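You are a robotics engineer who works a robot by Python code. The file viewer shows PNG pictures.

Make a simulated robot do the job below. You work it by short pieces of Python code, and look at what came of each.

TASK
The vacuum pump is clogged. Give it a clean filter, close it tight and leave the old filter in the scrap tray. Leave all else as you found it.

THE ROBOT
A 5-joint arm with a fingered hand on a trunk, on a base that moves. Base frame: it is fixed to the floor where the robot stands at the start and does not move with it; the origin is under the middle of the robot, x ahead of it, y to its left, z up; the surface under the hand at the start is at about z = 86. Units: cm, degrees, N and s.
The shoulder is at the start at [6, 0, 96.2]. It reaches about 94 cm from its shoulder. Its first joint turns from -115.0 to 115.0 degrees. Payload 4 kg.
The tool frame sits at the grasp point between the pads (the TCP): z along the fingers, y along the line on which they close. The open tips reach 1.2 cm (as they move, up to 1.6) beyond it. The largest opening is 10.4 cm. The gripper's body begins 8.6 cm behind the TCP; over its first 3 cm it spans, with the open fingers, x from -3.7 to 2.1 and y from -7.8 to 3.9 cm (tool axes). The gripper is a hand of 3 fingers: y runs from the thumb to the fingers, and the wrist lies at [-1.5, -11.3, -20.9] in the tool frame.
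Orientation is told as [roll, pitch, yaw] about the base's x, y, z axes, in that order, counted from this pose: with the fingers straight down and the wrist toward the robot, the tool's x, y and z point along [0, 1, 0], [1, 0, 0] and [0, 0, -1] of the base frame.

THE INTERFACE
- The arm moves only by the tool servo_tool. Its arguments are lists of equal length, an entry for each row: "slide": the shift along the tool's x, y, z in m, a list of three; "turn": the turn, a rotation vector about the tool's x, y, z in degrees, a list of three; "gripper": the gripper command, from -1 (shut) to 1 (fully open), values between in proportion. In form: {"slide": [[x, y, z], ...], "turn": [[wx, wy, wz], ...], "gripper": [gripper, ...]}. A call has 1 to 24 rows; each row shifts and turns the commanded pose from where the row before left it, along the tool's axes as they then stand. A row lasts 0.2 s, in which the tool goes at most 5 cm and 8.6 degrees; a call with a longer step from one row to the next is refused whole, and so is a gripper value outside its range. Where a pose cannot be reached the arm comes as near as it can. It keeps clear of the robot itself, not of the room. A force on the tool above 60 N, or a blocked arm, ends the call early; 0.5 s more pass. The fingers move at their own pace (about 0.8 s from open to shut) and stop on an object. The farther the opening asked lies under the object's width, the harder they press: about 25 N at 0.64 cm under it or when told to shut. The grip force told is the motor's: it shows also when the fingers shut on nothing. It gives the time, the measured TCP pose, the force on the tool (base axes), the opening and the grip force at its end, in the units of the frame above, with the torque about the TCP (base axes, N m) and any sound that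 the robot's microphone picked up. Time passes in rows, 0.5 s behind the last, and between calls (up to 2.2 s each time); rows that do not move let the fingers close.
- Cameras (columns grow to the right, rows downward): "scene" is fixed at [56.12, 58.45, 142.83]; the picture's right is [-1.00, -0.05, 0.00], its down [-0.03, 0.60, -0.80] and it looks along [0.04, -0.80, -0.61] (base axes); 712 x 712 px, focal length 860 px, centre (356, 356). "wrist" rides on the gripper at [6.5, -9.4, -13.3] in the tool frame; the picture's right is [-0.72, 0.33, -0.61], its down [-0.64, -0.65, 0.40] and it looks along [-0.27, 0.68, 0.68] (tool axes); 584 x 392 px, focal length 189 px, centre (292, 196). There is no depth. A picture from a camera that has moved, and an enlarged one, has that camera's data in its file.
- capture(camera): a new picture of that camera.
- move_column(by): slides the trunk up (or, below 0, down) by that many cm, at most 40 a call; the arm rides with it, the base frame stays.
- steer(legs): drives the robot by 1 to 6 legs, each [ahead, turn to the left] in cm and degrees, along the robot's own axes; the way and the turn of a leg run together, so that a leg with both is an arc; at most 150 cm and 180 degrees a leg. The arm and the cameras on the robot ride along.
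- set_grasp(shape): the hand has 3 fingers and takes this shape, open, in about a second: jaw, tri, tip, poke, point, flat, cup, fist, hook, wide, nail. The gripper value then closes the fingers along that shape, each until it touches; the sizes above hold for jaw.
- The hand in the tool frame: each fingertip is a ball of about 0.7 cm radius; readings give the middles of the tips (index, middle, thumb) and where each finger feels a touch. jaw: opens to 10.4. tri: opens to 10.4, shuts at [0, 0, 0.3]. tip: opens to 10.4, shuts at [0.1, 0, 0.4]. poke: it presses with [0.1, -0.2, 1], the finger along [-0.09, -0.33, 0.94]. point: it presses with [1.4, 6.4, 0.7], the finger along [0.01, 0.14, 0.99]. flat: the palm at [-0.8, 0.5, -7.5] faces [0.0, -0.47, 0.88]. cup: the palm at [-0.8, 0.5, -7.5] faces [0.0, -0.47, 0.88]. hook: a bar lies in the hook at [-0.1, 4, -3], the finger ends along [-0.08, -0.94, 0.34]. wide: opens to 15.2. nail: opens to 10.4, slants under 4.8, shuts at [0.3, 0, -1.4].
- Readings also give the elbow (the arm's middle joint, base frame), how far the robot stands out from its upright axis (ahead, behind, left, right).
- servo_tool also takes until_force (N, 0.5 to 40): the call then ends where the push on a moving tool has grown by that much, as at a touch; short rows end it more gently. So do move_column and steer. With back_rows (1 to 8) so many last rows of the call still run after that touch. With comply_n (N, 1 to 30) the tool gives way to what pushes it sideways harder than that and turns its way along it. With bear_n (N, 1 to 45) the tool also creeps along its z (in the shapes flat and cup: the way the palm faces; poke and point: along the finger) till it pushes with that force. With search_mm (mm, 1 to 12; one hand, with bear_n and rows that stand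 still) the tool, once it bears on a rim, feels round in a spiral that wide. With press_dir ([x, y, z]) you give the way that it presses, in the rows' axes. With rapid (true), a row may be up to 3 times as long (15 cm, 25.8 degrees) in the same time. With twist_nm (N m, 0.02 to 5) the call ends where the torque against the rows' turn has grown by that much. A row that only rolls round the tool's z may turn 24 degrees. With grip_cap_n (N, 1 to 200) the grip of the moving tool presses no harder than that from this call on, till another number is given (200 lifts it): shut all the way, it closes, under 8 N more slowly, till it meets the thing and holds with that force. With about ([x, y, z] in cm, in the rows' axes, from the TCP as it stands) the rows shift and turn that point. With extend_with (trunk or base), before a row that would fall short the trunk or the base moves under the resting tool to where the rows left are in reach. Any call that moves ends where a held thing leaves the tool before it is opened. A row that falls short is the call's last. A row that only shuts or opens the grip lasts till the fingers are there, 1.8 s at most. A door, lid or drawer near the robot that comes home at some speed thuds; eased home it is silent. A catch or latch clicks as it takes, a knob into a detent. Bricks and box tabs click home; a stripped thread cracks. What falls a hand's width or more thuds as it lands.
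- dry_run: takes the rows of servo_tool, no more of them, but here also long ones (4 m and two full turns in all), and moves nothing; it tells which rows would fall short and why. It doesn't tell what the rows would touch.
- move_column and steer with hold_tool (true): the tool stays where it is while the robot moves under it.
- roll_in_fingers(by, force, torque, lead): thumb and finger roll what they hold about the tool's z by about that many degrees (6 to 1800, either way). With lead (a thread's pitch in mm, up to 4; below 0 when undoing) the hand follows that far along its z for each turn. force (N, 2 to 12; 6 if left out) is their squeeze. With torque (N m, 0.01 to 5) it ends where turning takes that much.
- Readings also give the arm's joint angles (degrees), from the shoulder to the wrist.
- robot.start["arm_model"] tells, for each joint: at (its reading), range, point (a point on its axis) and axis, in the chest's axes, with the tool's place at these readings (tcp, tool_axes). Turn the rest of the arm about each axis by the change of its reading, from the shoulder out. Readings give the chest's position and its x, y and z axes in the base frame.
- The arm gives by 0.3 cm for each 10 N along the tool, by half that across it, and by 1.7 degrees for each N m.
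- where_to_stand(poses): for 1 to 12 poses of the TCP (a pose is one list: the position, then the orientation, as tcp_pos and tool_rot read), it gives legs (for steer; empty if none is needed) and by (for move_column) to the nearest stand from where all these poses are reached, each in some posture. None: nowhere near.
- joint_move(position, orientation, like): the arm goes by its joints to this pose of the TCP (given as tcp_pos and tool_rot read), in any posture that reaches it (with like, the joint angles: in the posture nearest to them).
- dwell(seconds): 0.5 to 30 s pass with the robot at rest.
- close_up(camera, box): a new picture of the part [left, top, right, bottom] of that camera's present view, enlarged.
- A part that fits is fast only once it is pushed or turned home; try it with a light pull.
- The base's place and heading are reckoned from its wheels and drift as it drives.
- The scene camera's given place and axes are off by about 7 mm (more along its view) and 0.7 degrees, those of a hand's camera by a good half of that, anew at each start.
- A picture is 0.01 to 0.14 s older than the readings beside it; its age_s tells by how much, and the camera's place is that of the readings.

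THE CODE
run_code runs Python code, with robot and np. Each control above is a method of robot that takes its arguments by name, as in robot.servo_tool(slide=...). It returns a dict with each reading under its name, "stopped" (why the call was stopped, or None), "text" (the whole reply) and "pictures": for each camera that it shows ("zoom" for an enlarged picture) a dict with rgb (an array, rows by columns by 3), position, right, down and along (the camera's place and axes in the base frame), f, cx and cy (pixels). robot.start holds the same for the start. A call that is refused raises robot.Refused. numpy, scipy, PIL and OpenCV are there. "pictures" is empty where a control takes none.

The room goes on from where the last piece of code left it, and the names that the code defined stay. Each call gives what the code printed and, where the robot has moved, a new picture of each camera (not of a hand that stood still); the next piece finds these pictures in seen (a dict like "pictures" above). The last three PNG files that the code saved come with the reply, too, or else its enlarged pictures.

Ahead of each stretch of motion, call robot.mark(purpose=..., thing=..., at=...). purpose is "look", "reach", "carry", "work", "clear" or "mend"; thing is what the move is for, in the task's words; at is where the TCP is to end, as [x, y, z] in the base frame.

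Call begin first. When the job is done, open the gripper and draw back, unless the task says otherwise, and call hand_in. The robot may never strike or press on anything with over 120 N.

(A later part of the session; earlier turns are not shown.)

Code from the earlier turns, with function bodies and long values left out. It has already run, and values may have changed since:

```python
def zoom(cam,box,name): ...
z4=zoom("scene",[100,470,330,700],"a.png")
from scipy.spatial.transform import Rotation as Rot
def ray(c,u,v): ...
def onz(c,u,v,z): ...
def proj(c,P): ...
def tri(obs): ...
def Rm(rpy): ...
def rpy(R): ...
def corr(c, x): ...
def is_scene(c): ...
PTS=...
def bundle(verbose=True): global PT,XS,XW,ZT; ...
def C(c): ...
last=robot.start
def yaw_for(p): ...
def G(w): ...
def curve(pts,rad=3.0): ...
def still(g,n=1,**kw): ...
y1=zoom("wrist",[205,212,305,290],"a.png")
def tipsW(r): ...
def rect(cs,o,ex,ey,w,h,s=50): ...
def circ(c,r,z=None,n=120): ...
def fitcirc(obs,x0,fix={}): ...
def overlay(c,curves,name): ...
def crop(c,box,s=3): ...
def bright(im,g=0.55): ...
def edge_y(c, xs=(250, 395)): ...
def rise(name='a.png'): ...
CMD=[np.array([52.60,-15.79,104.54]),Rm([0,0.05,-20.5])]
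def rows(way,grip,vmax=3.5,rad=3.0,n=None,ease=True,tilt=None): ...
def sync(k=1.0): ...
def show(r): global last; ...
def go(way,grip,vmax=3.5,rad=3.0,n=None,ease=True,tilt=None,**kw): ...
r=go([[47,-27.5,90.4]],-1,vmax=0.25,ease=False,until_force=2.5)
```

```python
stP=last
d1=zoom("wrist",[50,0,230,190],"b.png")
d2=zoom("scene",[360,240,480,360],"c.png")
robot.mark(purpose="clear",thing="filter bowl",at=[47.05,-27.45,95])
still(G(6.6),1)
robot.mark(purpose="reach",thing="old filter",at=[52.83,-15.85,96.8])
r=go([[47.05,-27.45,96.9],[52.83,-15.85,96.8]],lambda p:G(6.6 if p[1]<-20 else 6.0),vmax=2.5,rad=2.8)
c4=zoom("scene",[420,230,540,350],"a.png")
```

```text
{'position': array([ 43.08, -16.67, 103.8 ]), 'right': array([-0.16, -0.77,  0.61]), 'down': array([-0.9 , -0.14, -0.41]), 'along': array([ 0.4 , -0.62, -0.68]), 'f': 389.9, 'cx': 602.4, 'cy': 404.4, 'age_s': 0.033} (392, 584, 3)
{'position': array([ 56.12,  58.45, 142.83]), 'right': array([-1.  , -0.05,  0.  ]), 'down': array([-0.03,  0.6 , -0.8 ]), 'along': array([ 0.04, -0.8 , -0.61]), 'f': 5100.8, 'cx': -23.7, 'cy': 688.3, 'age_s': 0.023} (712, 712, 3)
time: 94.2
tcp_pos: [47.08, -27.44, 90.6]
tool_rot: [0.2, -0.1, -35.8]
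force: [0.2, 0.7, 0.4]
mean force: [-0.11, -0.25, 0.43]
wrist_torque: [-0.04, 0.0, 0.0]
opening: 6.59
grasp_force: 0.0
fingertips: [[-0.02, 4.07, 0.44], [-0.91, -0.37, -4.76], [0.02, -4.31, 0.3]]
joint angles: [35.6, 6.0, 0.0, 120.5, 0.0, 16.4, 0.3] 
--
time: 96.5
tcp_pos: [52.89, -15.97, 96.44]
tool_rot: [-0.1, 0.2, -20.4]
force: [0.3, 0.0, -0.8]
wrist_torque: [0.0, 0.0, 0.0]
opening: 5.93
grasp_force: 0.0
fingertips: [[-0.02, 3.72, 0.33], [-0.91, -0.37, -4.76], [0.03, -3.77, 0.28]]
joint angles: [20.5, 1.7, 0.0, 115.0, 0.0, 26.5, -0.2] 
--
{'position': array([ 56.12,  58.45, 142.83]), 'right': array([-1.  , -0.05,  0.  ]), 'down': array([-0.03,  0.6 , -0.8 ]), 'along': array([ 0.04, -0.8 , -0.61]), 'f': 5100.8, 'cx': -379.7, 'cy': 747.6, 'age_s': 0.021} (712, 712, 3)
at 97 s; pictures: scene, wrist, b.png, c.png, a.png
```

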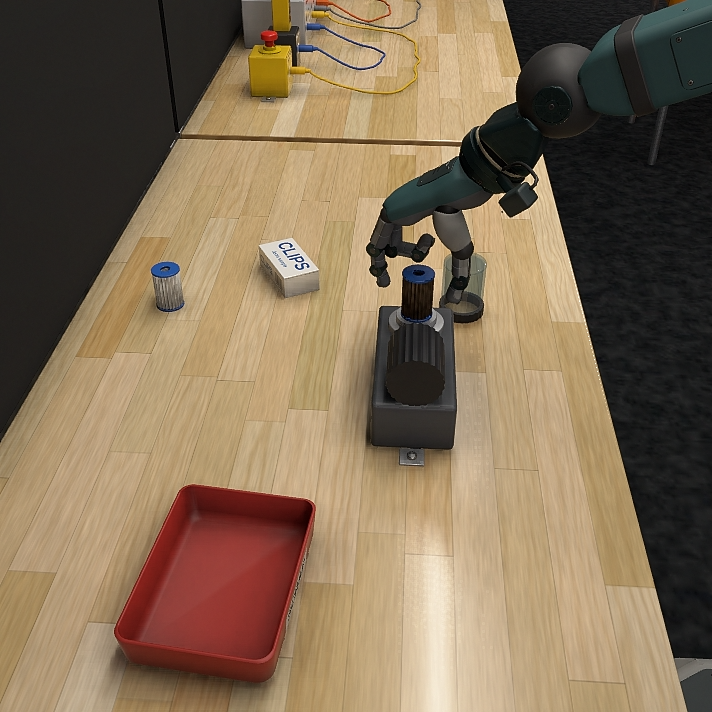

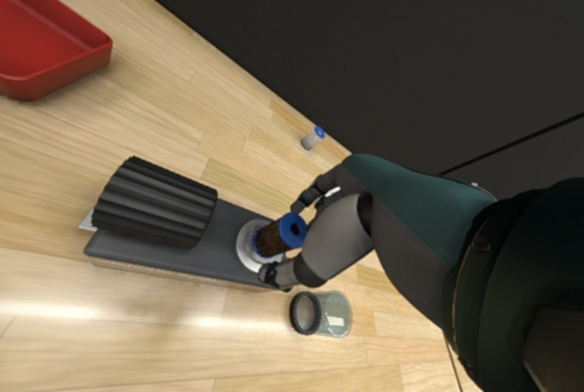

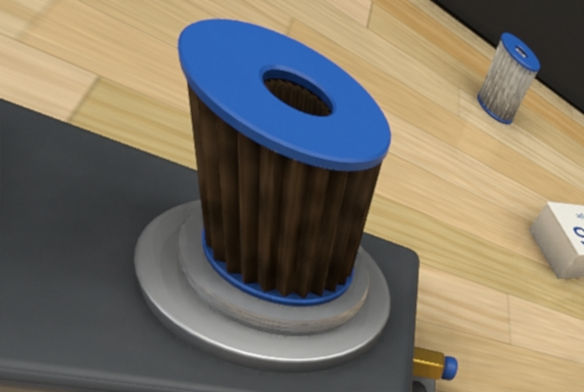

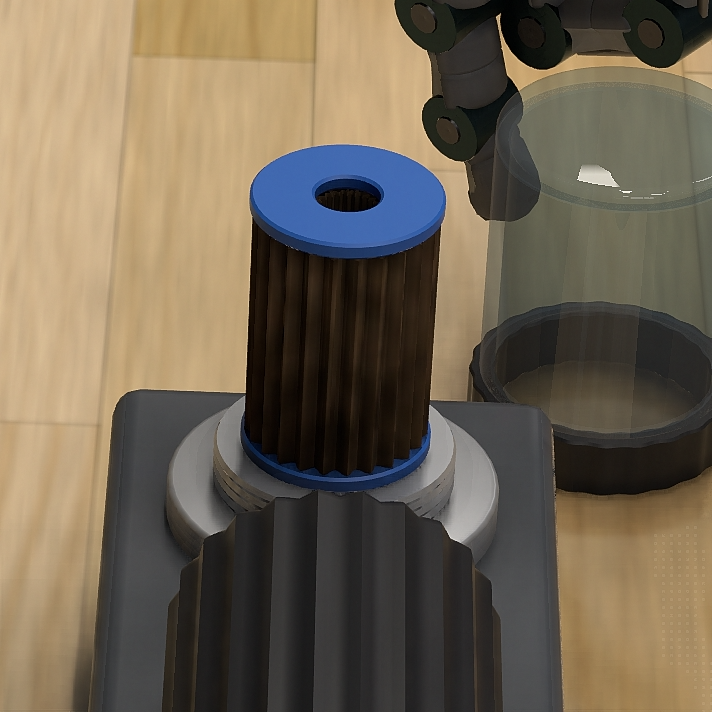

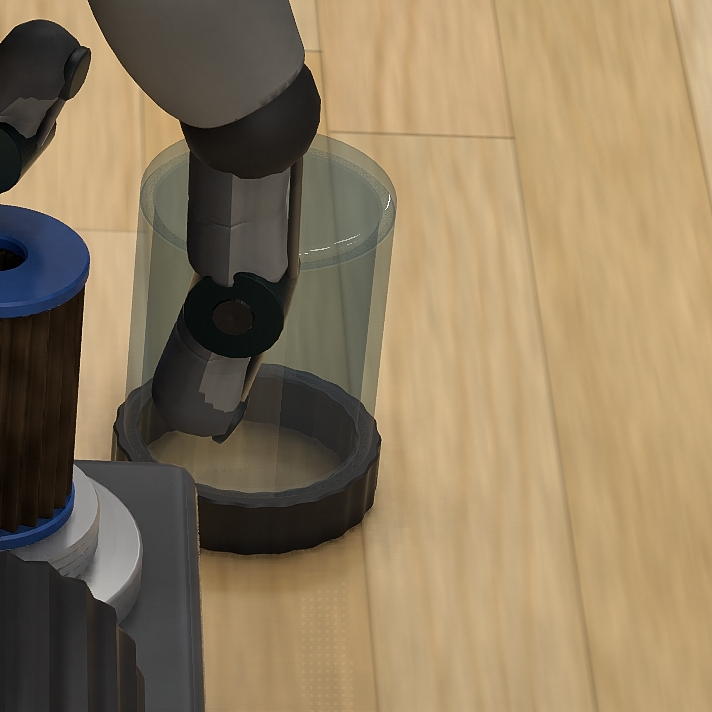

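```python
CMD[0]=np.array([52.87,-15.93,96.52])
robot.mark(purpose="work",thing="pull the old filter off its seat",at=[52.83,-15.88,101])
r=still(-1,1,grip_cap_n=10)
gO=last
e1=zoom("wrist",[222,195,332,290],"b.png")
r=go([[52.83,-15.88,99.2]],-1,vmax=0.5,ease=False,until_force=12)
e2=zoom("scene",[350,220,490,360],"a.png")
e3=zoom("wrist",[212,195,332,290],"c.png")
for z in (89,89.5,90): print([onz(C(z4),u,v,z) for u,v in [(262,42),(672,95),(525,608),(35,520)]])
print([onz(C(z4),u,v,ZT) for u,v in [(90,595),(510,660)]])
```

```text
time: 98.6
tcp_pos: [52.83, -15.92, 96.47]
tool_rot: [-0.1, 0.2, -20.3]
force: [-0.2, 0.4, -1.5]
mean force: [0.14, -0.05, -0.14]
wrist_torque: [-0.01, -0.01, 0.01]
opening: 2.6
grasp_force: 10.7
fingertips: [[-0.02, 1.76, 0.4], [-0.78, -0.34, -5.17], [-0.05, -2.25, 0.34]]
touch: [[0.03, 1.39, 0.4], -, [0.02, -1.68, 0.36]]
joint angles: [20.5, 1.8, 0.0, 114.9, 0.0, 26.5, -0.1] 
--
{'position': array([ 46.14,  -6.48, 109.78]), 'right': array([ 0.06, -0.79,  0.61]), 'down': array([-0.84, -0.38, -0.4 ]), 'along': array([ 0.54, -0.49, -0.68]), 'f': 779.7, 'cx': 353.9, 'cy': 4.1, 'age_s': 0.033} (392, 584, 3)
time: 100.2
tcp_pos: [52.82, -15.74, 99.38]
tool_rot: [-0.1, 0.2, -20.3]
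force: [0.7, -0.2, -0.4]
wrist_torque: [0.0, -0.01, 0.0]
opening: 2.61
grasp_force: 9.8
fingertips: [[0.08, 1.81, 0.4], [-0.82, -0.32, -5.91], [-0.05, -2.25, 0.34]]
touch: [[0.0, 1.44, 0.45], -, [-0.01, -1.7, 0.32]]
joint angles: [20.4, 0.1, 0.0, 111.9, 0.0, 31.3, -0.1] 
--
{'position': array([ 56.12,  58.45, 142.83]), 'right': array([-1.  , -0.05,  0.  ]), 'down': array([-0.03,  0.6 , -0.8 ]), 'along': array([ 0.04, -0.8 , -0.61]), 'f': 4372.1, 'cx': 30.5, 'cy': 691.7, 'age_s': 0.026} (712, 712, 3)
{'position': array([ 46.18,  -6.28, 112.69]), 'right': array([ 0.06, -0.79,  0.61]), 'down': array([-0.84, -0.37, -0.4 ]), 'along': array([ 0.55, -0.49, -0.68]), 'f': 779.7, 'cx': 374.5, 'cy': 4.1, 'age_s': 0.035} (392, 584, 3)
[array([72.88,  5.59, 89.  ]), array([61.23,  7.02, 89.  ]), array([63.22, 22.99, 89.  ]), array([74.93, 21.27, 89.  ])]
[array([72.72,  6.08, 89.5 ]), array([61.18,  7.49, 89.5 ]), array([63.15, 23.32, 89.5 ]), array([74.75, 21.62, 89.5 ])]
[array([72.55,  6.57, 90.  ]), array([61.13,  7.97, 90.  ]), array([63.08, 23.65, 90.  ]), array([74.57, 21.96, 90.  ])]
[array([74.15, 21.15, 85.9 ]), array([63.83, 22.36, 85.9 ])]
at 100 s; pictures: scene, wrist, b.png, a.png, c.png
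```

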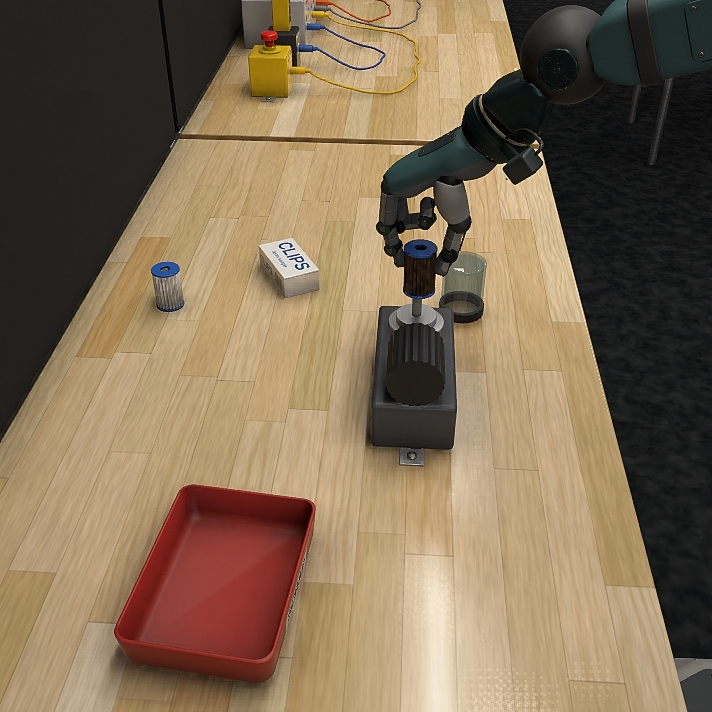

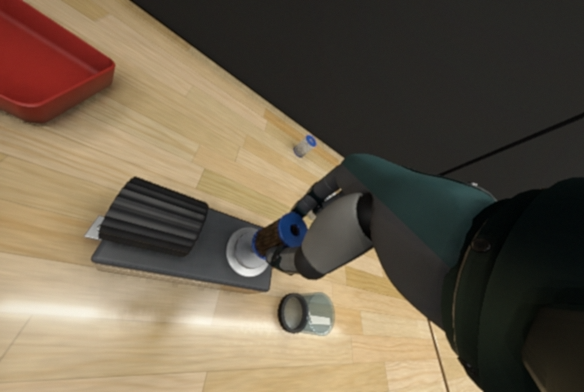

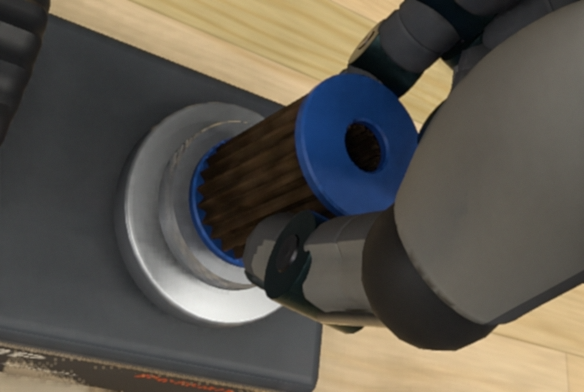

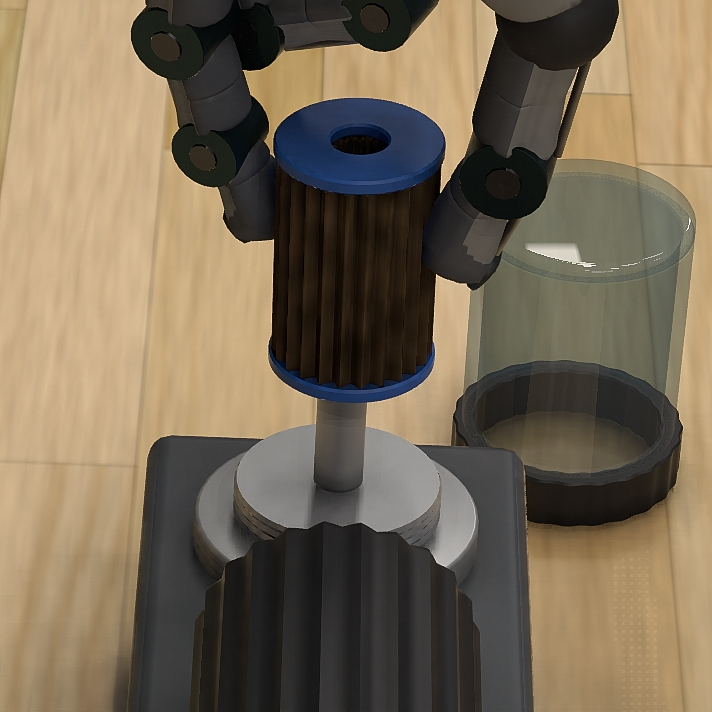

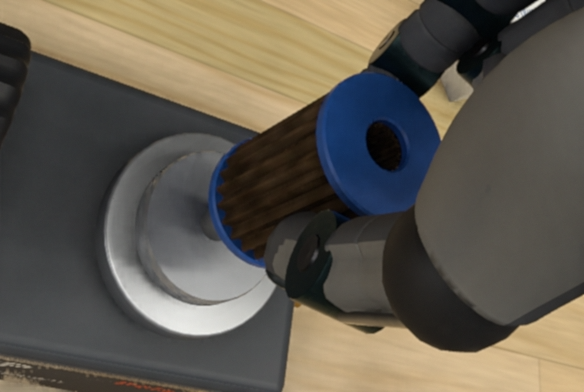

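```python
TR=[68.0,14.7]
robot.mark(purpose="carry",thing="old filter, to the scrap tray",at=TR+[89.5])
r=go([[52.83,-15.85,103.5],[60,-1.5,103],TR+[98],TR+[90.4]],-1,vmax=3.6,rad=[2.2,6,5])
r=go([TR+[88.9]],-1,vmax=0.25,ease=False,until_force=2.5)
f1=zoom("scene",[140,490,300,650],"a.png")
f2=zoom("scene",[360,240,480,360],"b.png")
```

```text
time: 103.7
tcp_pos: [67.79, 14.79, 90.52]
tool_rot: [0.0, 0.3, 12.2]
force: [0.0, -0.1, -0.4]
wrist_torque: [0.01, 0.02, 0.0]
opening: 2.61
grasp_force: 9.9
fingertips: [[0.08, 1.81, 0.4], [-0.82, -0.32, -5.91], [-0.05, -2.25, 0.34]]
touch: [[-0.03, 1.4, 0.38], -, [-0.05, -1.64, 0.33]]
joint angles: [-12.1, 27.7, 0.0, 89.9, 0.0, 25.7, 0.0] 
--
time: 105.2
tcp_pos: [67.82, 14.81, 89.74]
tool_rot: [-0.1, 0.2, 12.1]
force: [-0.2, -0.7, 0.8]
wrist_torque: [-0.01, -0.06, 0.0]
opening: 2.66
grasp_force: 10.1
fingertips: [[0.08, 1.81, 0.4], [-0.82, -0.32, -5.91], [-0.05, -2.25, 0.34]]
touch: [[0.06, 1.4, 0.38], -, [-0.04, -1.72, 0.28]]
joint angles: [-12.1, 28.4, 0.0, 90.0, 0.0, 24.9, -0.1]
stopped in row 5: the force on the tool changed by as much as was asked; the commanded pose now lies on the row's line, as far along as the tool got 
--
{'position': array([ 56.12,  58.45, 142.83]), 'right': array([-1.  , -0.05,  0.  ]), 'down': array([-0.03,  0.6 , -0.8 ]), 'along': array([ 0.04, -0.8 , -0.61]), 'f': 3825.6, 'cx': 961.2, 'cy': -596.3, 'age_s': 0.033} (712, 712, 3)
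{'position': array([ 56.12,  58.45, 142.83]), 'right': array([-1.  , -0.05,  0.  ]), 'down': array([-0.03,  0.6 , -0.8 ]), 'along': array([ 0.04, -0.8 , -0.61]), 'f': 5100.8, 'cx': -23.7, 'cy': 688.3, 'age_s': 0.033} (712, 712, 3)
at 105 s; pictures: scene, wrist, a.png, b.png
```

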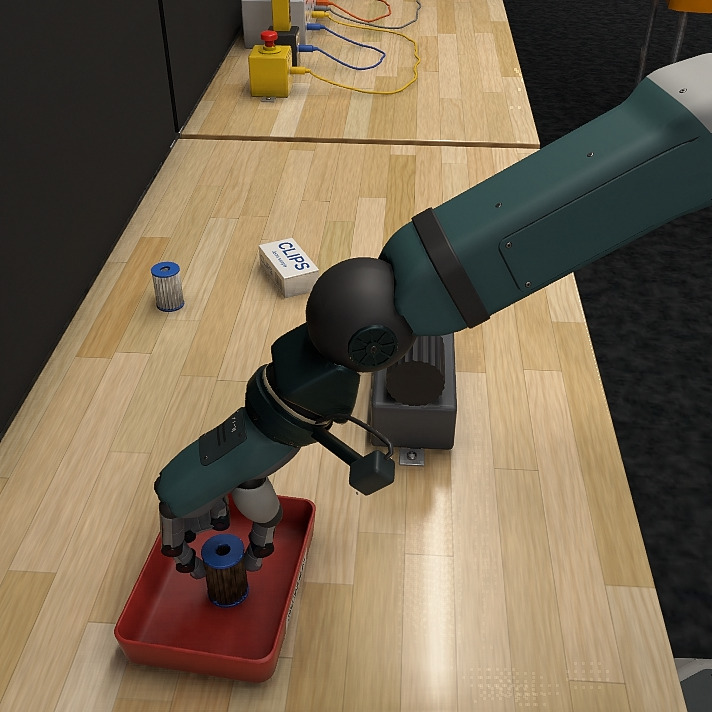

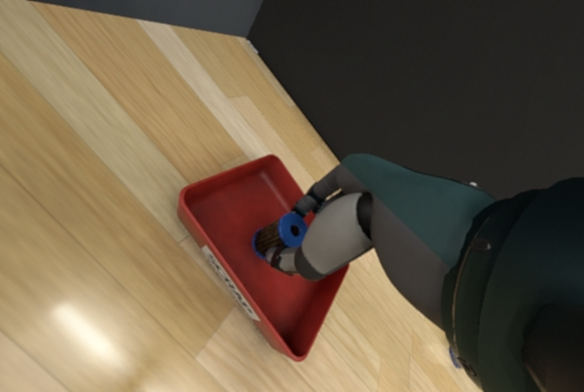

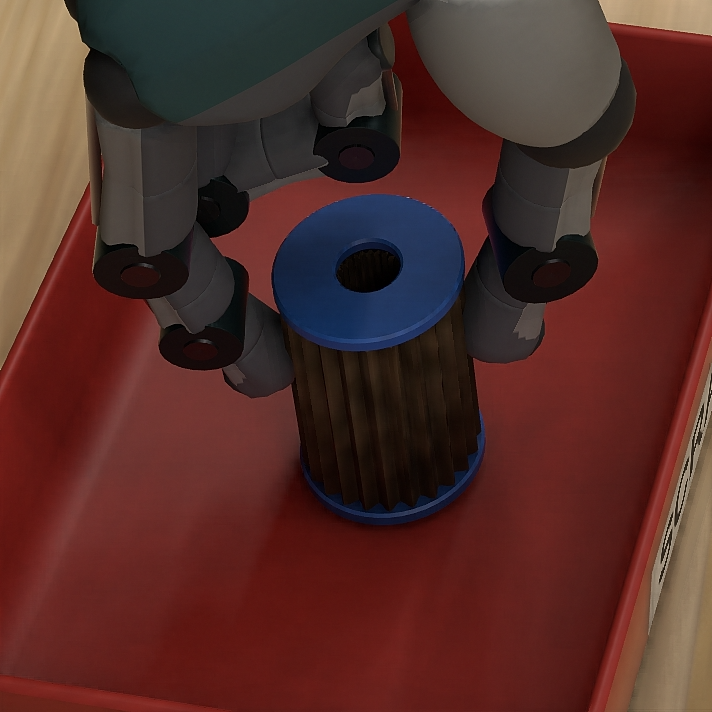

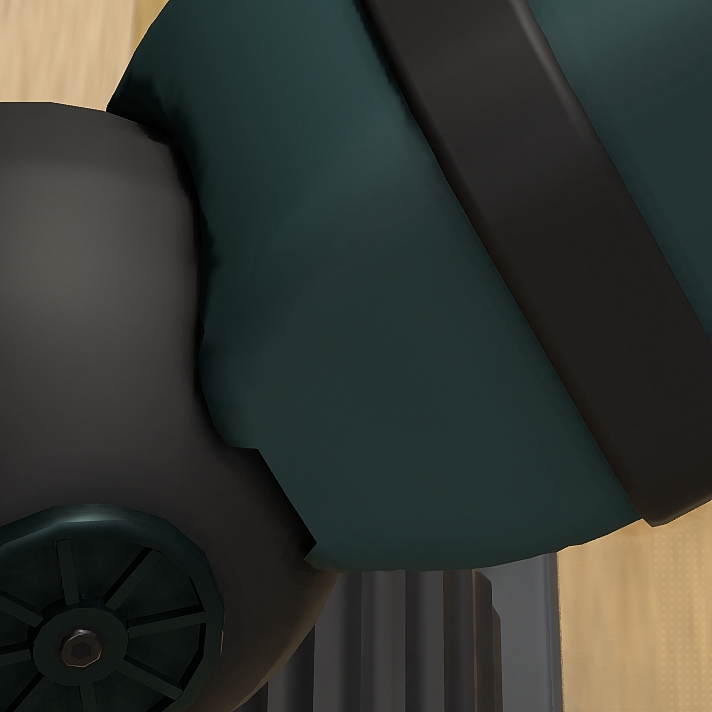

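```python
robot.mark(purpose="clear",thing="old filter",at=[67.8,14.8,101.7])
still(G(5.0),1)
r=show(robot.move_column(by=12));sync()
print(r['chest position'])
SP=PT['spare'][:2].copy()
d,_=rows([[SP[0]-1.0,SP[1]+3,97],list(SP)+[92.6]],G(5.4),vmax=4,rad=5)
dr=robot.dry_run(**d);print(dr['text'])
if 'every row is in reach' in dr['text']:
    robot.mark(purpose="reach",thing="clean filter",at=list(SP)+[89.3])
    r=go([[SP[0]-1.0,SP[1]+3,97],list(SP)+[92.6]],G(5.4),vmax=4,rad=5)
    stS=last
    g1=zoom("scene",[110,210,230,330],"a.png")
    g2=zoom("wrist",[212,195,322,290],"b.png")
    g3=zoom("scene",[360,240,480,360],"c.png")
```

```text
time: 106.4
tcp_pos: [67.87, 14.83, 89.78]
tool_rot: [-0.1, 0.3, 12.1]
force: [0.3, 0.5, 0.3]
mean force: [0.02, -0.23, 0.63]
wrist_torque: [-0.02, -0.01, -0.01]
opening: 4.96
grasp_force: 0.1
fingertips: [[0.07, 3.13, 0.39], [-0.94, -0.35, -4.8], [0.0, -3.29, 0.25]]
joint angles: [-12.1, 28.4, 0.0, 90.0, 0.0, 24.9, -0.1] 
--
time: 108.4
tcp_pos: [67.98, 14.98, 101.73]
tool_rot: [0.0, 0.3, 12.2]
force: [-0.3, -0.1, -0.8]
wrist_torque: [-0.04, 0.02, 0.02]
opening: 5.04
grasp_force: 0.0
fingertips: [[0.07, 3.13, 0.39], [-0.94, -0.35, -4.8], [0.0, -3.29, 0.25]]
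joint angles: [-12.1, 28.2, 0.0, 89.8, 0.0, 25.3, 0.0] 
--
[0.03, 0.11, 107.9]
every row is in reach
fingertips at the last pose, as now bent (base frame): [[84.6, -28.3, 92.3], [80.9, -27.9, 97.5], [78.5, -26.0, 92.3]]
time: 111.8
tcp_pos: [81.76, -27.28, 92.77]
tool_rot: [0.0, -0.2, -20.8]
force: [-0.7, 0.3, 0.3]
wrist_torque: [0.03, -0.01, 0.02]
opening: 5.33
grasp_force: 0.1
fingertips: [[-0.03, 3.37, 0.46], [-0.94, -0.35, -4.8], [0.03, -3.44, 0.34]]
joint angles: [20.9, 71.7, 0.0, 26.7, 0.0, 44.4, 0.0] 
--
{'position': array([ 56.12,  58.45, 142.83]), 'right': array([-1.  , -0.05,  0.  ]), 'down': array([-0.03,  0.6 , -0.8 ]), 'along': array([ 0.04, -0.8 , -0.61]), 'f': 5100.8, 'cx': 1459.6, 'cy': 866.3, 'age_s': 0.025} (712, 712, 3)
{'position': array([ 75.13, -17.81, 105.98]), 'right': array([ 0.05, -0.79,  0.62]), 'down': array([-0.84, -0.37, -0.41]), 'along': array([ 0.55, -0.5 , -0.67]), 'f': 779.7, 'cx': 395.2, 'cy': 4.1, 'age_s': 0.034} (392, 584, 3)
{'position': array([ 56.12,  58.45, 142.83]), 'right': array([-1.  , -0.05,  0.  ]), 'down': array([-0.03,  0.6 , -0.8 ]), 'along': array([ 0.04, -0.8 , -0.61]), 'f': 5100.8, 'cx': -23.7, 'cy': 688.3, 'age_s': 0.025} (712, 712, 3)
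at 112 s; pictures: scene, wrist, a.png, b.png, c.png
```

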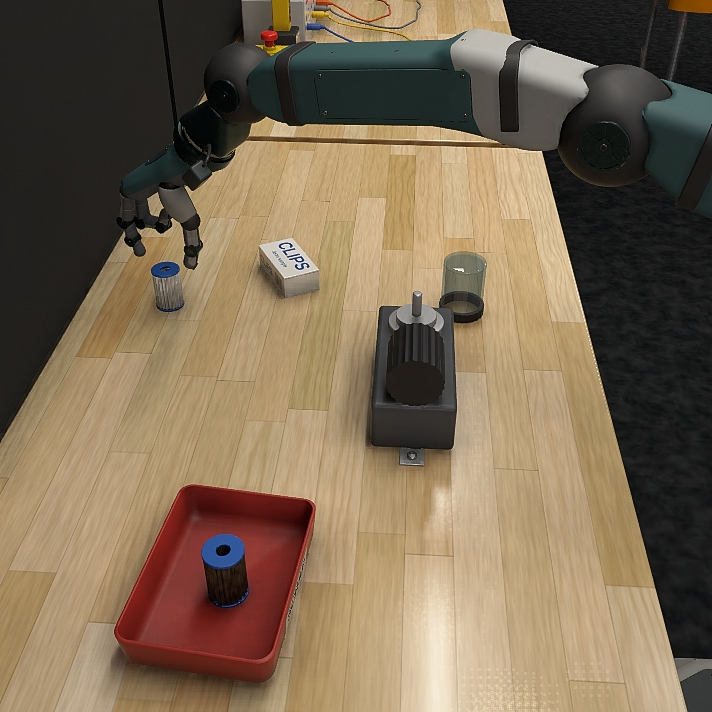

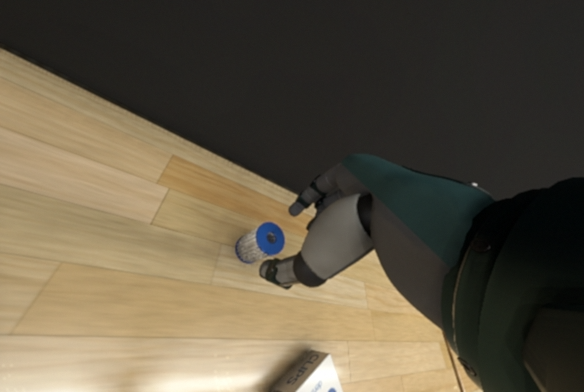

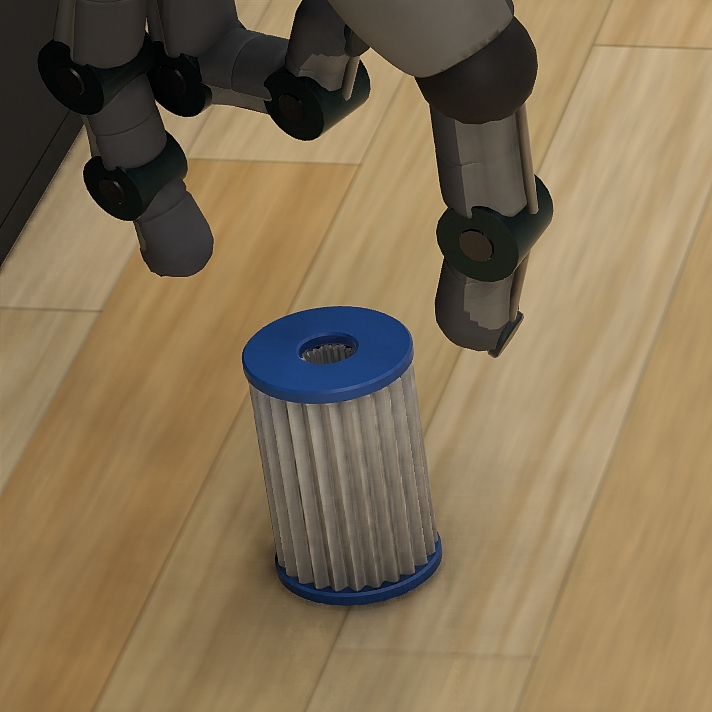

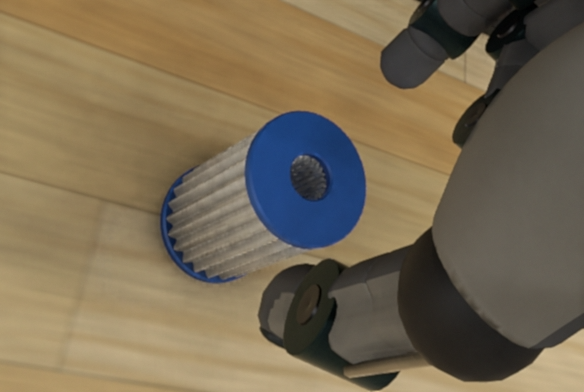

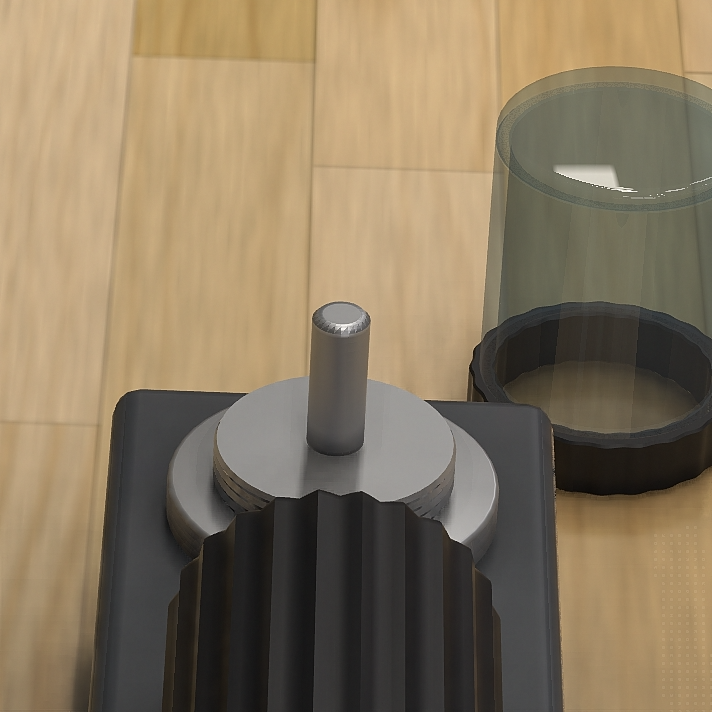

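```python
tS=tipsW(stS)
print(proj(C(g1),tS),proj(C(g2),[PT['spare']]),proj(C(d1),[PT['oldtop']]),proj(C(e1),[PT['oldtop']]))
PTS['spare'][0].append((g2,309,177))
PTS['oldtop'][0].append((d1,298,89))
bundle()
sp=fitcirc([(g2,[(300,111),(366,186),(313,249),(250,165),(345,128),(352,228)]),(g1,[(340,306),(243,357),(413,342),(280,318),(390,314)])],[81.74,-26.95,90.8,1.64])
spb=fitcirc([(g2,[(161,218),(215,283),(172,258),(172,184)]),(g1,[(276,565),(442,552),(355,605),(310,598),(415,588)])],[81.74,-26.95,86.0,1.64])
POST=tri([(g3,341.5,313),(y1,336,162)])[0]
for z in (95.4,95.6,95.8): print(onz(C(g3),341.5,313,z))
print('old filter top',PT['oldtop'], 'seat',[onz(C(g3),335.5,438,z) for z in (92.9,93.1)])
```

```text
[[177.35 238.19]
 [329.91  14.02]
 [471.2  307.12]] [[309.31 184.11]] [[290.76  71.29]] [[371.96 140.9 ]]
scene [ 0.34 -0.04  0.09  0.45  0.29 -0.01] wrist [ 0.21 -0.23 -0.18 -0.02  0.    0.21] table 85.84581633556462 cost 5.071204404560616
{'A': array([ 72.41, -36.74,  88.68]), 'B': array([ 68.35, -38.78,  88.76]), 'C': array([ 64.27, -31.05,  88.76]), 'D': array([ 68.31, -28.98,  88.67]), 'Db': array([ 68.29, -29.01,  85.85]), 'Cb': array([ 64.3 , -31.15,  85.84]), 'J': array([ 73.15, -43.32,  85.84]), 'spare': array([ 81.87, -26.92,  90.78]), 'pc': array([ 56.67, -19.81,  91.12]), 'oldtop': array([ 52.84, -15.95,  97.83])}
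[ 0.07  0.06  0.04 -0.09  0.1   0.07  0.05 -0.11 -0.03 -0.01 -0.01  0.03
 -0.03 -0.02 -0.01  0.04 -0.02  0.14  0.07  0.02  0.06 -0.44 -0.32 -0.15
  0.46 -0.05 -0.05 -0.16 -0.1   0.07 -0.03  0.05  0.31  0.28 -0.43 -0.06
  0.26 -0.02 -0.    0.    0.02 -0.25  0.24  0.05  0.49  0.12 -0.31  0.52
  0.06  0.   -0.54 -0.25  0.13  0.17  0.04 -0.27  0.03 -0.12 -1.77  1.55
  0.53 -0.12 -0.85]
fit [ 81.89 -26.95  90.82   1.65] rms 0.031
fit [ 81.91 -26.98  85.85   1.65] rms 0.021
[ 52.82 -16.06  95.4 ]
[ 52.83 -15.75  95.6 ]
[ 52.84 -15.44  95.8 ]
old filter top [ 52.84 -15.95  97.83] seat [array([ 52.81, -15.93,  92.9 ]), array([ 52.82, -15.63,  93.1 ])]
at 112 s; pictures: none, as the robot has not moved
```

```python
SP=np.array([81.88,-26.95]);yw=np.radians(yaw_for(SP));ey=np.array([np.cos(yw),np.sin(yw)]);ex=np.array([-np.sin(yw),np.cos(yw)])
tg=SP+0.13*ey
robot.mark(purpose="reach",thing="clean filter",at=list(tg)+[89.4])
r=go([list(tg)+[89.4]],(G(5.4),G(4.6)),vmax=1.2)
err=np.array(last['tcp_pos'][:2])-tg;print('err tool x,y',err@ex,err@ey)
if abs(err@ex)<0.15 and abs(err@ey)<0.3:
    r=still(-1,1,grip_cap_n=10);gN=last
h1=zoom("scene",[110,220,230,340],"a.png")
h2=zoom("wrist",[222,195,332,290],"b.png")
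```

```text
time: 113.0
tcp_pos: [81.87, -27.07, 89.48]
tool_rot: [0.1, -0.2, -20.8]
force: [0.7, 0.3, -0.2]
wrist_torque: [-0.02, 0.01, -0.01]
opening: 4.52
grasp_force: 0.1
fingertips: [[-0.06, 2.88, 0.52], [-0.91, -0.37, -4.66], [0.05, -3.08, 0.3]]
joint angles: [20.7, 74.5, 0.0, 26.3, 0.0, 41.9, 0.1] 
--
err tool x,y -0.1157910317294957 -0.09694796570528767
time: 114.5
tcp_pos: [81.87, -27.08, 89.49]
tool_rot: [0.1, -0.2, -20.8]
force: [-1.0, 0.3, -0.2]
mean force: [0.06, -0.23, 0.11]
wrist_torque: [0.01, 0.0, 0.05]
opening: 2.59
grasp_force: 7.8
fingertips: [[-0.01, 1.82, 0.44], [-0.73, -0.38, -5.15], [0.0, -2.21, 0.25]]
touch: [[0.01, 1.38, 0.4], -, [0.14, -1.71, 0.34]]
joint angles: [20.7, 74.5, 0.0, 26.4, 0.0, 41.9, 0.1] 
--
{'position': array([ 56.12,  58.45, 142.83]), 'right': array([-1.  , -0.05,  0.  ]), 'down': array([-0.03,  0.6 , -0.8 ]), 'along': array([ 0.04, -0.8 , -0.61]), 'f': 5100.8, 'cx': 1459.6, 'cy': 806.9, 'age_s': 0.029} (712, 712, 3)
{'position': array([ 75.38, -17.79, 102.68]), 'right': array([ 0.05, -0.79,  0.61]), 'down': array([-0.84, -0.37, -0.41]), 'along': array([ 0.55, -0.49, -0.68]), 'f': 779.7, 'cx': 353.9, 'cy': 4.1, 'age_s': 0.038} (392, 584, 3)
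at 114 s; pictures: scene, wrist, a.png, b.png
```

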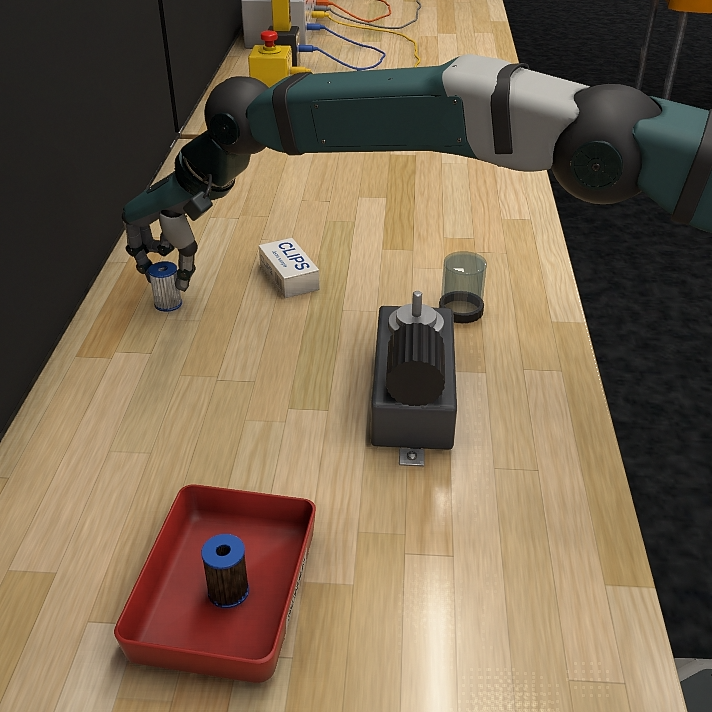

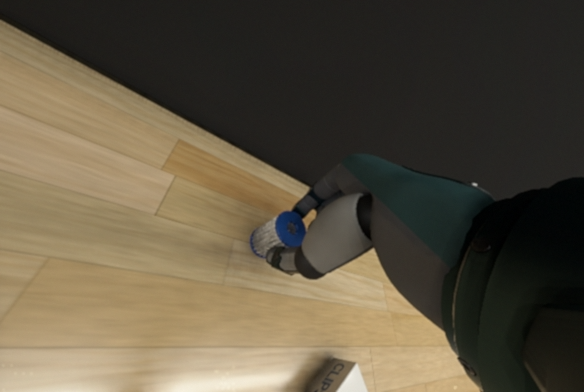

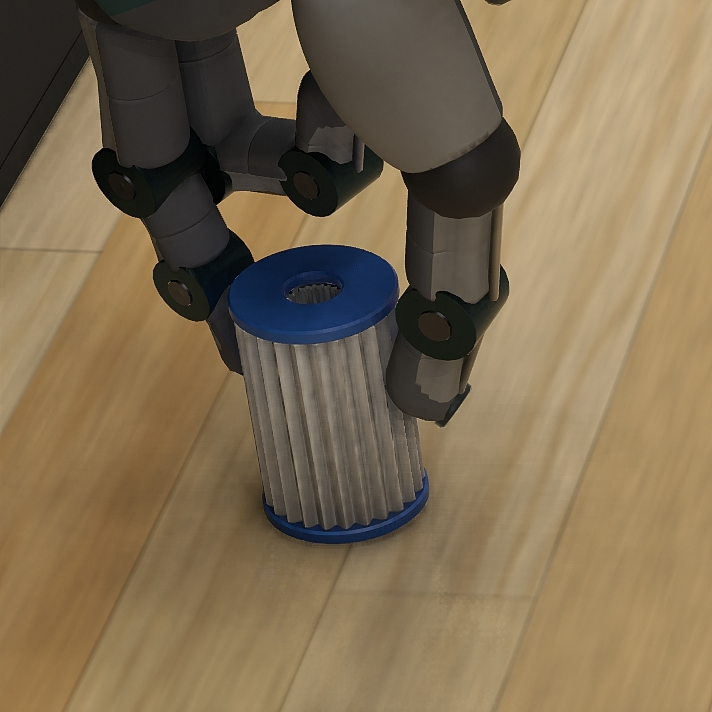

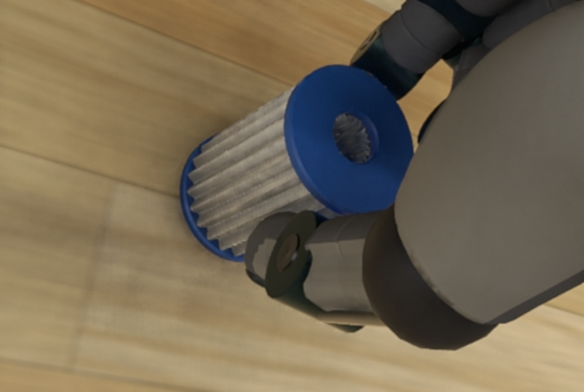

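```python
POST=np.array([52.83,-15.9])
robot.mark(purpose="carry",thing="clean filter, onto the pump's post",at=list(POST)+[96.6])
yw=np.radians(yaw_for(POST));ey=np.array([np.cos(yw),np.sin(yw)]);ex=np.array([-np.sin(yw),np.cos(yw)])
tg=POST+0.03*ey-0.2*ex
r=go([[81.5,-26.9,93.5],[62,-19.5,101],list(tg)+[100.8],list(tg)+[99.9]],-1,vmax=3.2,rad=[2.5,5,0.8])
stH=last
i1=zoom("scene",[360,220,480,340],"a.png")
i2=zoom("wrist",[222,195,332,290],"b.png")
```

```text
time: 117.8
tcp_pos: [52.61, -16.22, 99.83]
tool_rot: [0.0, -0.3, -20.9]
force: [-0.3, 0.2, 0.9]
wrist_torque: [0.01, -0.01, -0.03]
opening: 2.42
grasp_force: 10.2
fingertips: [[-0.01, 1.82, 0.44], [-0.85, -0.27, -5.91], [0.0, -2.21, 0.25]]
touch: [[0.05, 1.39, 0.42], -, [0.11, -1.59, 0.29]]
joint angles: [20.9, 8.1, 0.0, 122.5, 0.0, 12.1, -0.1] 
--
{'position': array([ 56.12,  58.45, 142.83]), 'right': array([-1.  , -0.05,  0.  ]), 'down': array([-0.03,  0.6 , -0.8 ]), 'along': array([ 0.04, -0.8 , -0.61]), 'f': 5100.8, 'cx': -23.7, 'cy': 806.9, 'age_s': 0.033} (712, 712, 3)
{'position': array([ 45.91,  -6.74, 113.17]), 'right': array([ 0.05, -0.79,  0.62]), 'down': array([-0.84, -0.37, -0.41]), 'along': array([ 0.55, -0.5 , -0.68]), 'f': 779.7, 'cx': 353.9, 'cy': 4.1, 'age_s': 0.042} (392, 584, 3)
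at 118 s; pictures: scene, wrist, a.png, b.png
```

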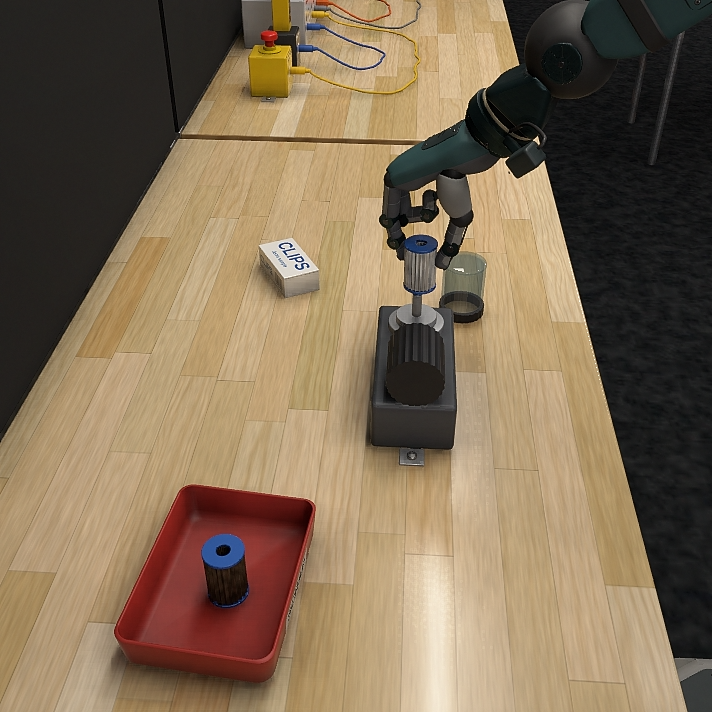

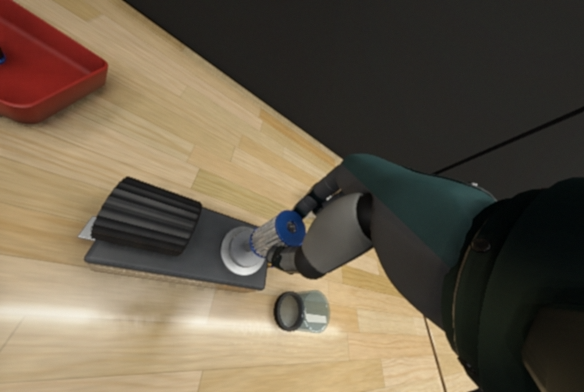

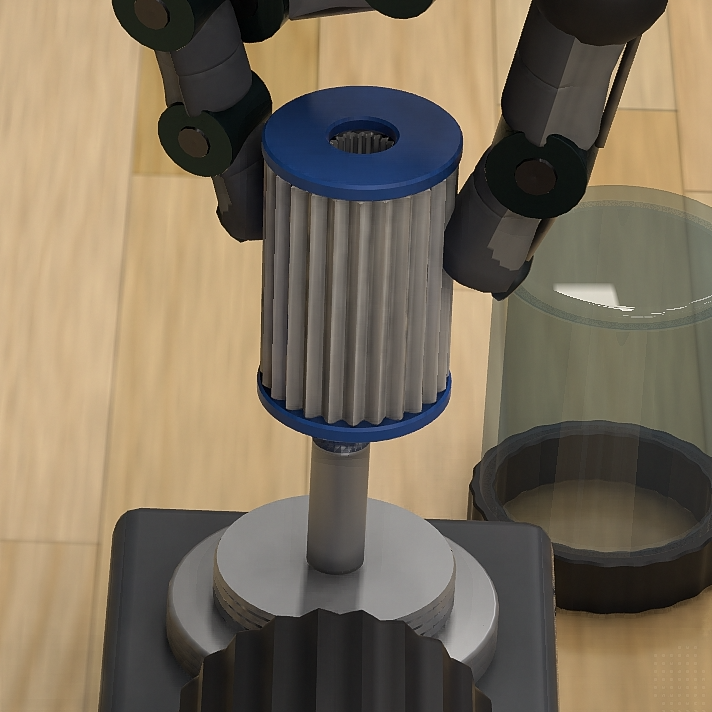

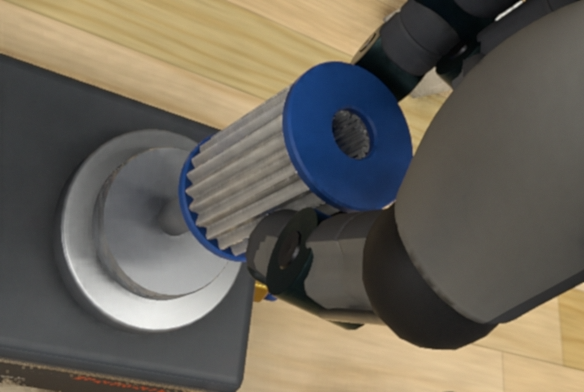

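```python
nt=fitcirc([(i2,[(335,61),(283,120),(412,150),(385,85),(300,75)]),(i1,[(360,86),(262,140),(464,138),(300,98),(425,99)])],[52.7,-16,101.1,1.65])
nb=fitcirc([(i2,[(178,190),(190,232),(230,261),(190,155)]),(i1,[(257,385),(452,388),(355,442),(300,432),(410,433)])],[52.7,-16,96.3,1.65])
seat=fitcirc([(i2,[(100,215),(155,147),(165,294),(115,170),(118,272),(210,284)]),(i1,[(217,555),(455,562),(260,508),(415,512),(250,598),(420,600)])],[52.83,-15.9,92.9,2.05])
cv=[circ(nt[:3],nt[3],n=40),circ(nb[:3],nb[3],n=40),circ(seat[:3],seat[3],n=40),circ(seat[:3],.5,n=16),circ(seat[:3],.5,z=95.4,n=16)]
overlay(i1,cv,'a.png');overlay(i2,cv,'b.png')
print(CMD[0],rpy(CMD[1]))
```

```text
fit [ 52.71 -15.9  101.24   1.69] rms 0.031
fit [ 52.64 -16.08  96.26   1.66] rms 0.016
fit [ 52.77 -15.85  92.96   2.08] rms 0.056
[ 52.73 -16.13  99.88] [ -0.    -0.09 -20.86]
at 118 s; pictures: a.png, b.png
```

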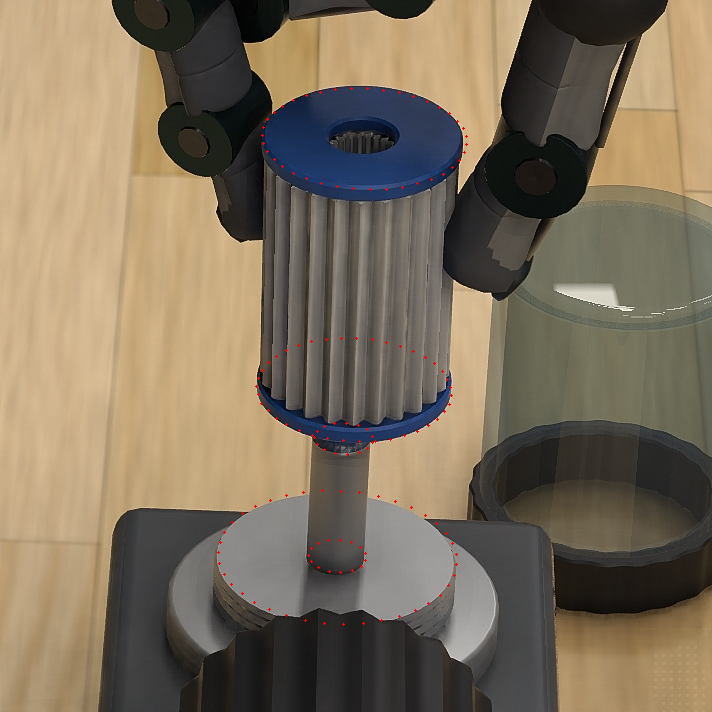

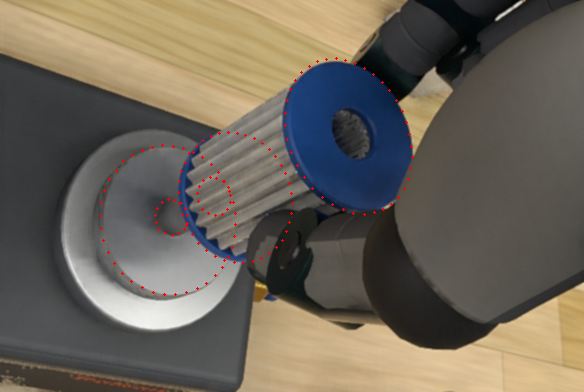

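```python
r=go([[52.82,-16.03,99.5],[52.82,-16.05,96.0]],-1,vmax=0.3,rad=0.2,ease=False,until_force=3)
j1=zoom("scene",[360,240,480,360],"a.png")
j2=zoom("wrist",[222,195,332,290],"b.png")
```

```text
time: 121.0
tcp_pos: [52.85, -16.15, 96.44]
tool_rot: [0.0, -0.3, -20.8]
force: [-0.2, -0.4, 1.7]
wrist_torque: [0.02, 0.0, 0.0]
opening: 2.45
grasp_force: 9.4
fingertips: [[-0.01, 1.82, 0.44], [-0.85, -0.27, -5.91], [-0.17, -2.18, 0.31]]
touch: [[0.08, 1.44, 0.31], -, [-0.01, -1.6, 0.29]]
joint angles: [20.8, 12.1, 0.0, 124.2, 0.0, 6.5, 0.1]
stopped in row 13: the force on the tool changed by as much as was asked; the commanded pose now lies on the row's line, as far along as the tool got 
--
{'position': array([ 56.12,  58.45, 142.83]), 'right': array([-1.  , -0.05,  0.  ]), 'down': array([-0.03,  0.6 , -0.8 ]), 'along': array([ 0.04, -0.8 , -0.61]), 'f': 5100.8, 'cx': -23.7, 'cy': 688.3, 'age_s': 0.034} (712, 712, 3)
{'position': array([ 46.12,  -6.74, 109.68]), 'right': array([ 0.05, -0.79,  0.61]), 'down': array([-0.84, -0.37, -0.41]), 'along': array([ 0.55, -0.49, -0.68]), 'f': 779.7, 'cx': 353.9, 'cy': 4.1, 'age_s': 0.043} (392, 584, 3)
at 121 s; pictures: scene, wrist, a.png, b.png
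```

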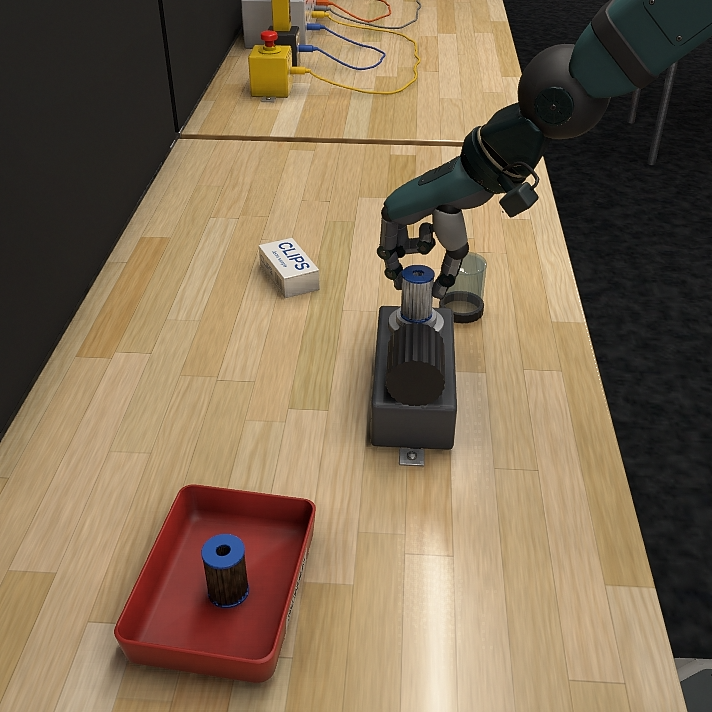

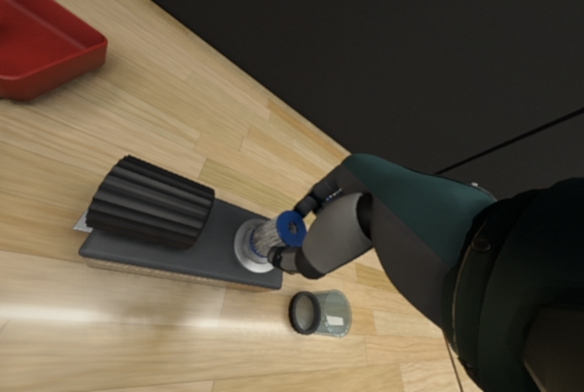

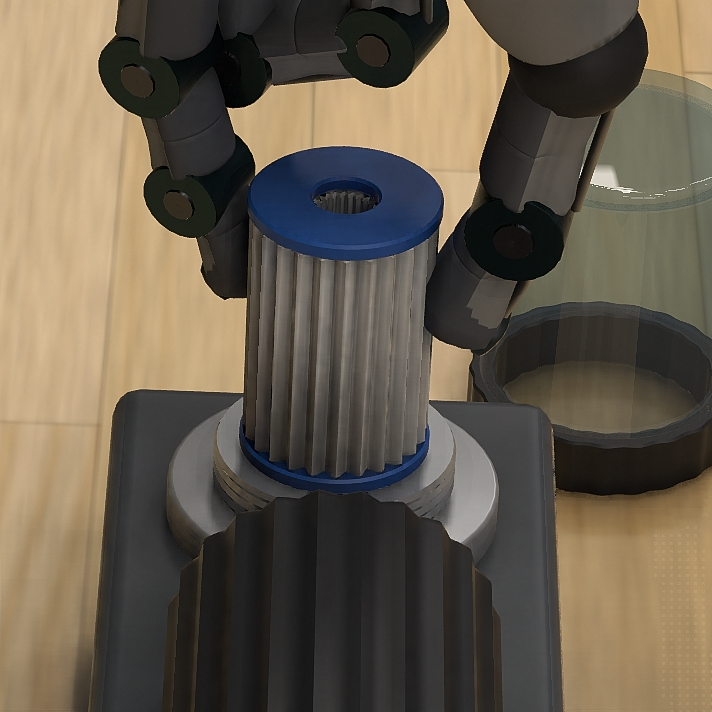

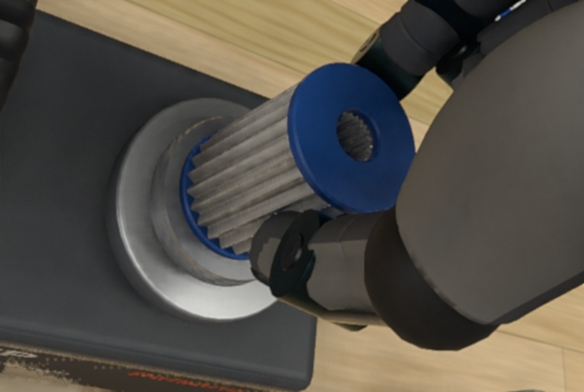

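```python
k1=zoom("wrist",[275,270,372,350],"c.png")
pb=fitcirc([(c4,[(140,190),(397,200),(330,137),(265,270),(380,240)])],[46.9,-27.3,92.7,2.45],fix={3:2.45})
print(onz(C(c4),268,197,92.6),onz(C(c4),268,197,92.8))
pbb=fitcirc([(c4,[(250,554),(300,549),(350,528),(378,490),(205,549)])],[46.9,-27.3,ZT,2.65],fix={2:ZT,3:2.63})
overlay(k1,[circ(pbb[:3],2.63,n=40),circ(pbb[:3],2.45,z=92.65,n=40)],'b.png')
overlay(c4,[circ(pbb[:3],2.63,n=40),circ(pbb[:3],2.45,z=92.65,n=40)],'a.png')
```

```text
{'position': array([ 46.12,  -6.74, 109.68]), 'right': array([ 0.05, -0.79,  0.61]), 'down': array([-0.84, -0.37, -0.41]), 'along': array([ 0.55, -0.49, -0.68]), 'f': 926.0, 'cx': 137.6, 'cy': -362.6, 'age_s': 0.043} (392, 584, 3)
fit [ 47.41 -24.31  94.17   2.45] rms 0.072
[ 47.15 -26.99  92.6 ] [ 47.18 -26.65  92.8 ]
fit [ 47.07 -27.35  85.85   2.63] rms 0.026
at 121 s; pictures: c.png, b.png, a.png
```

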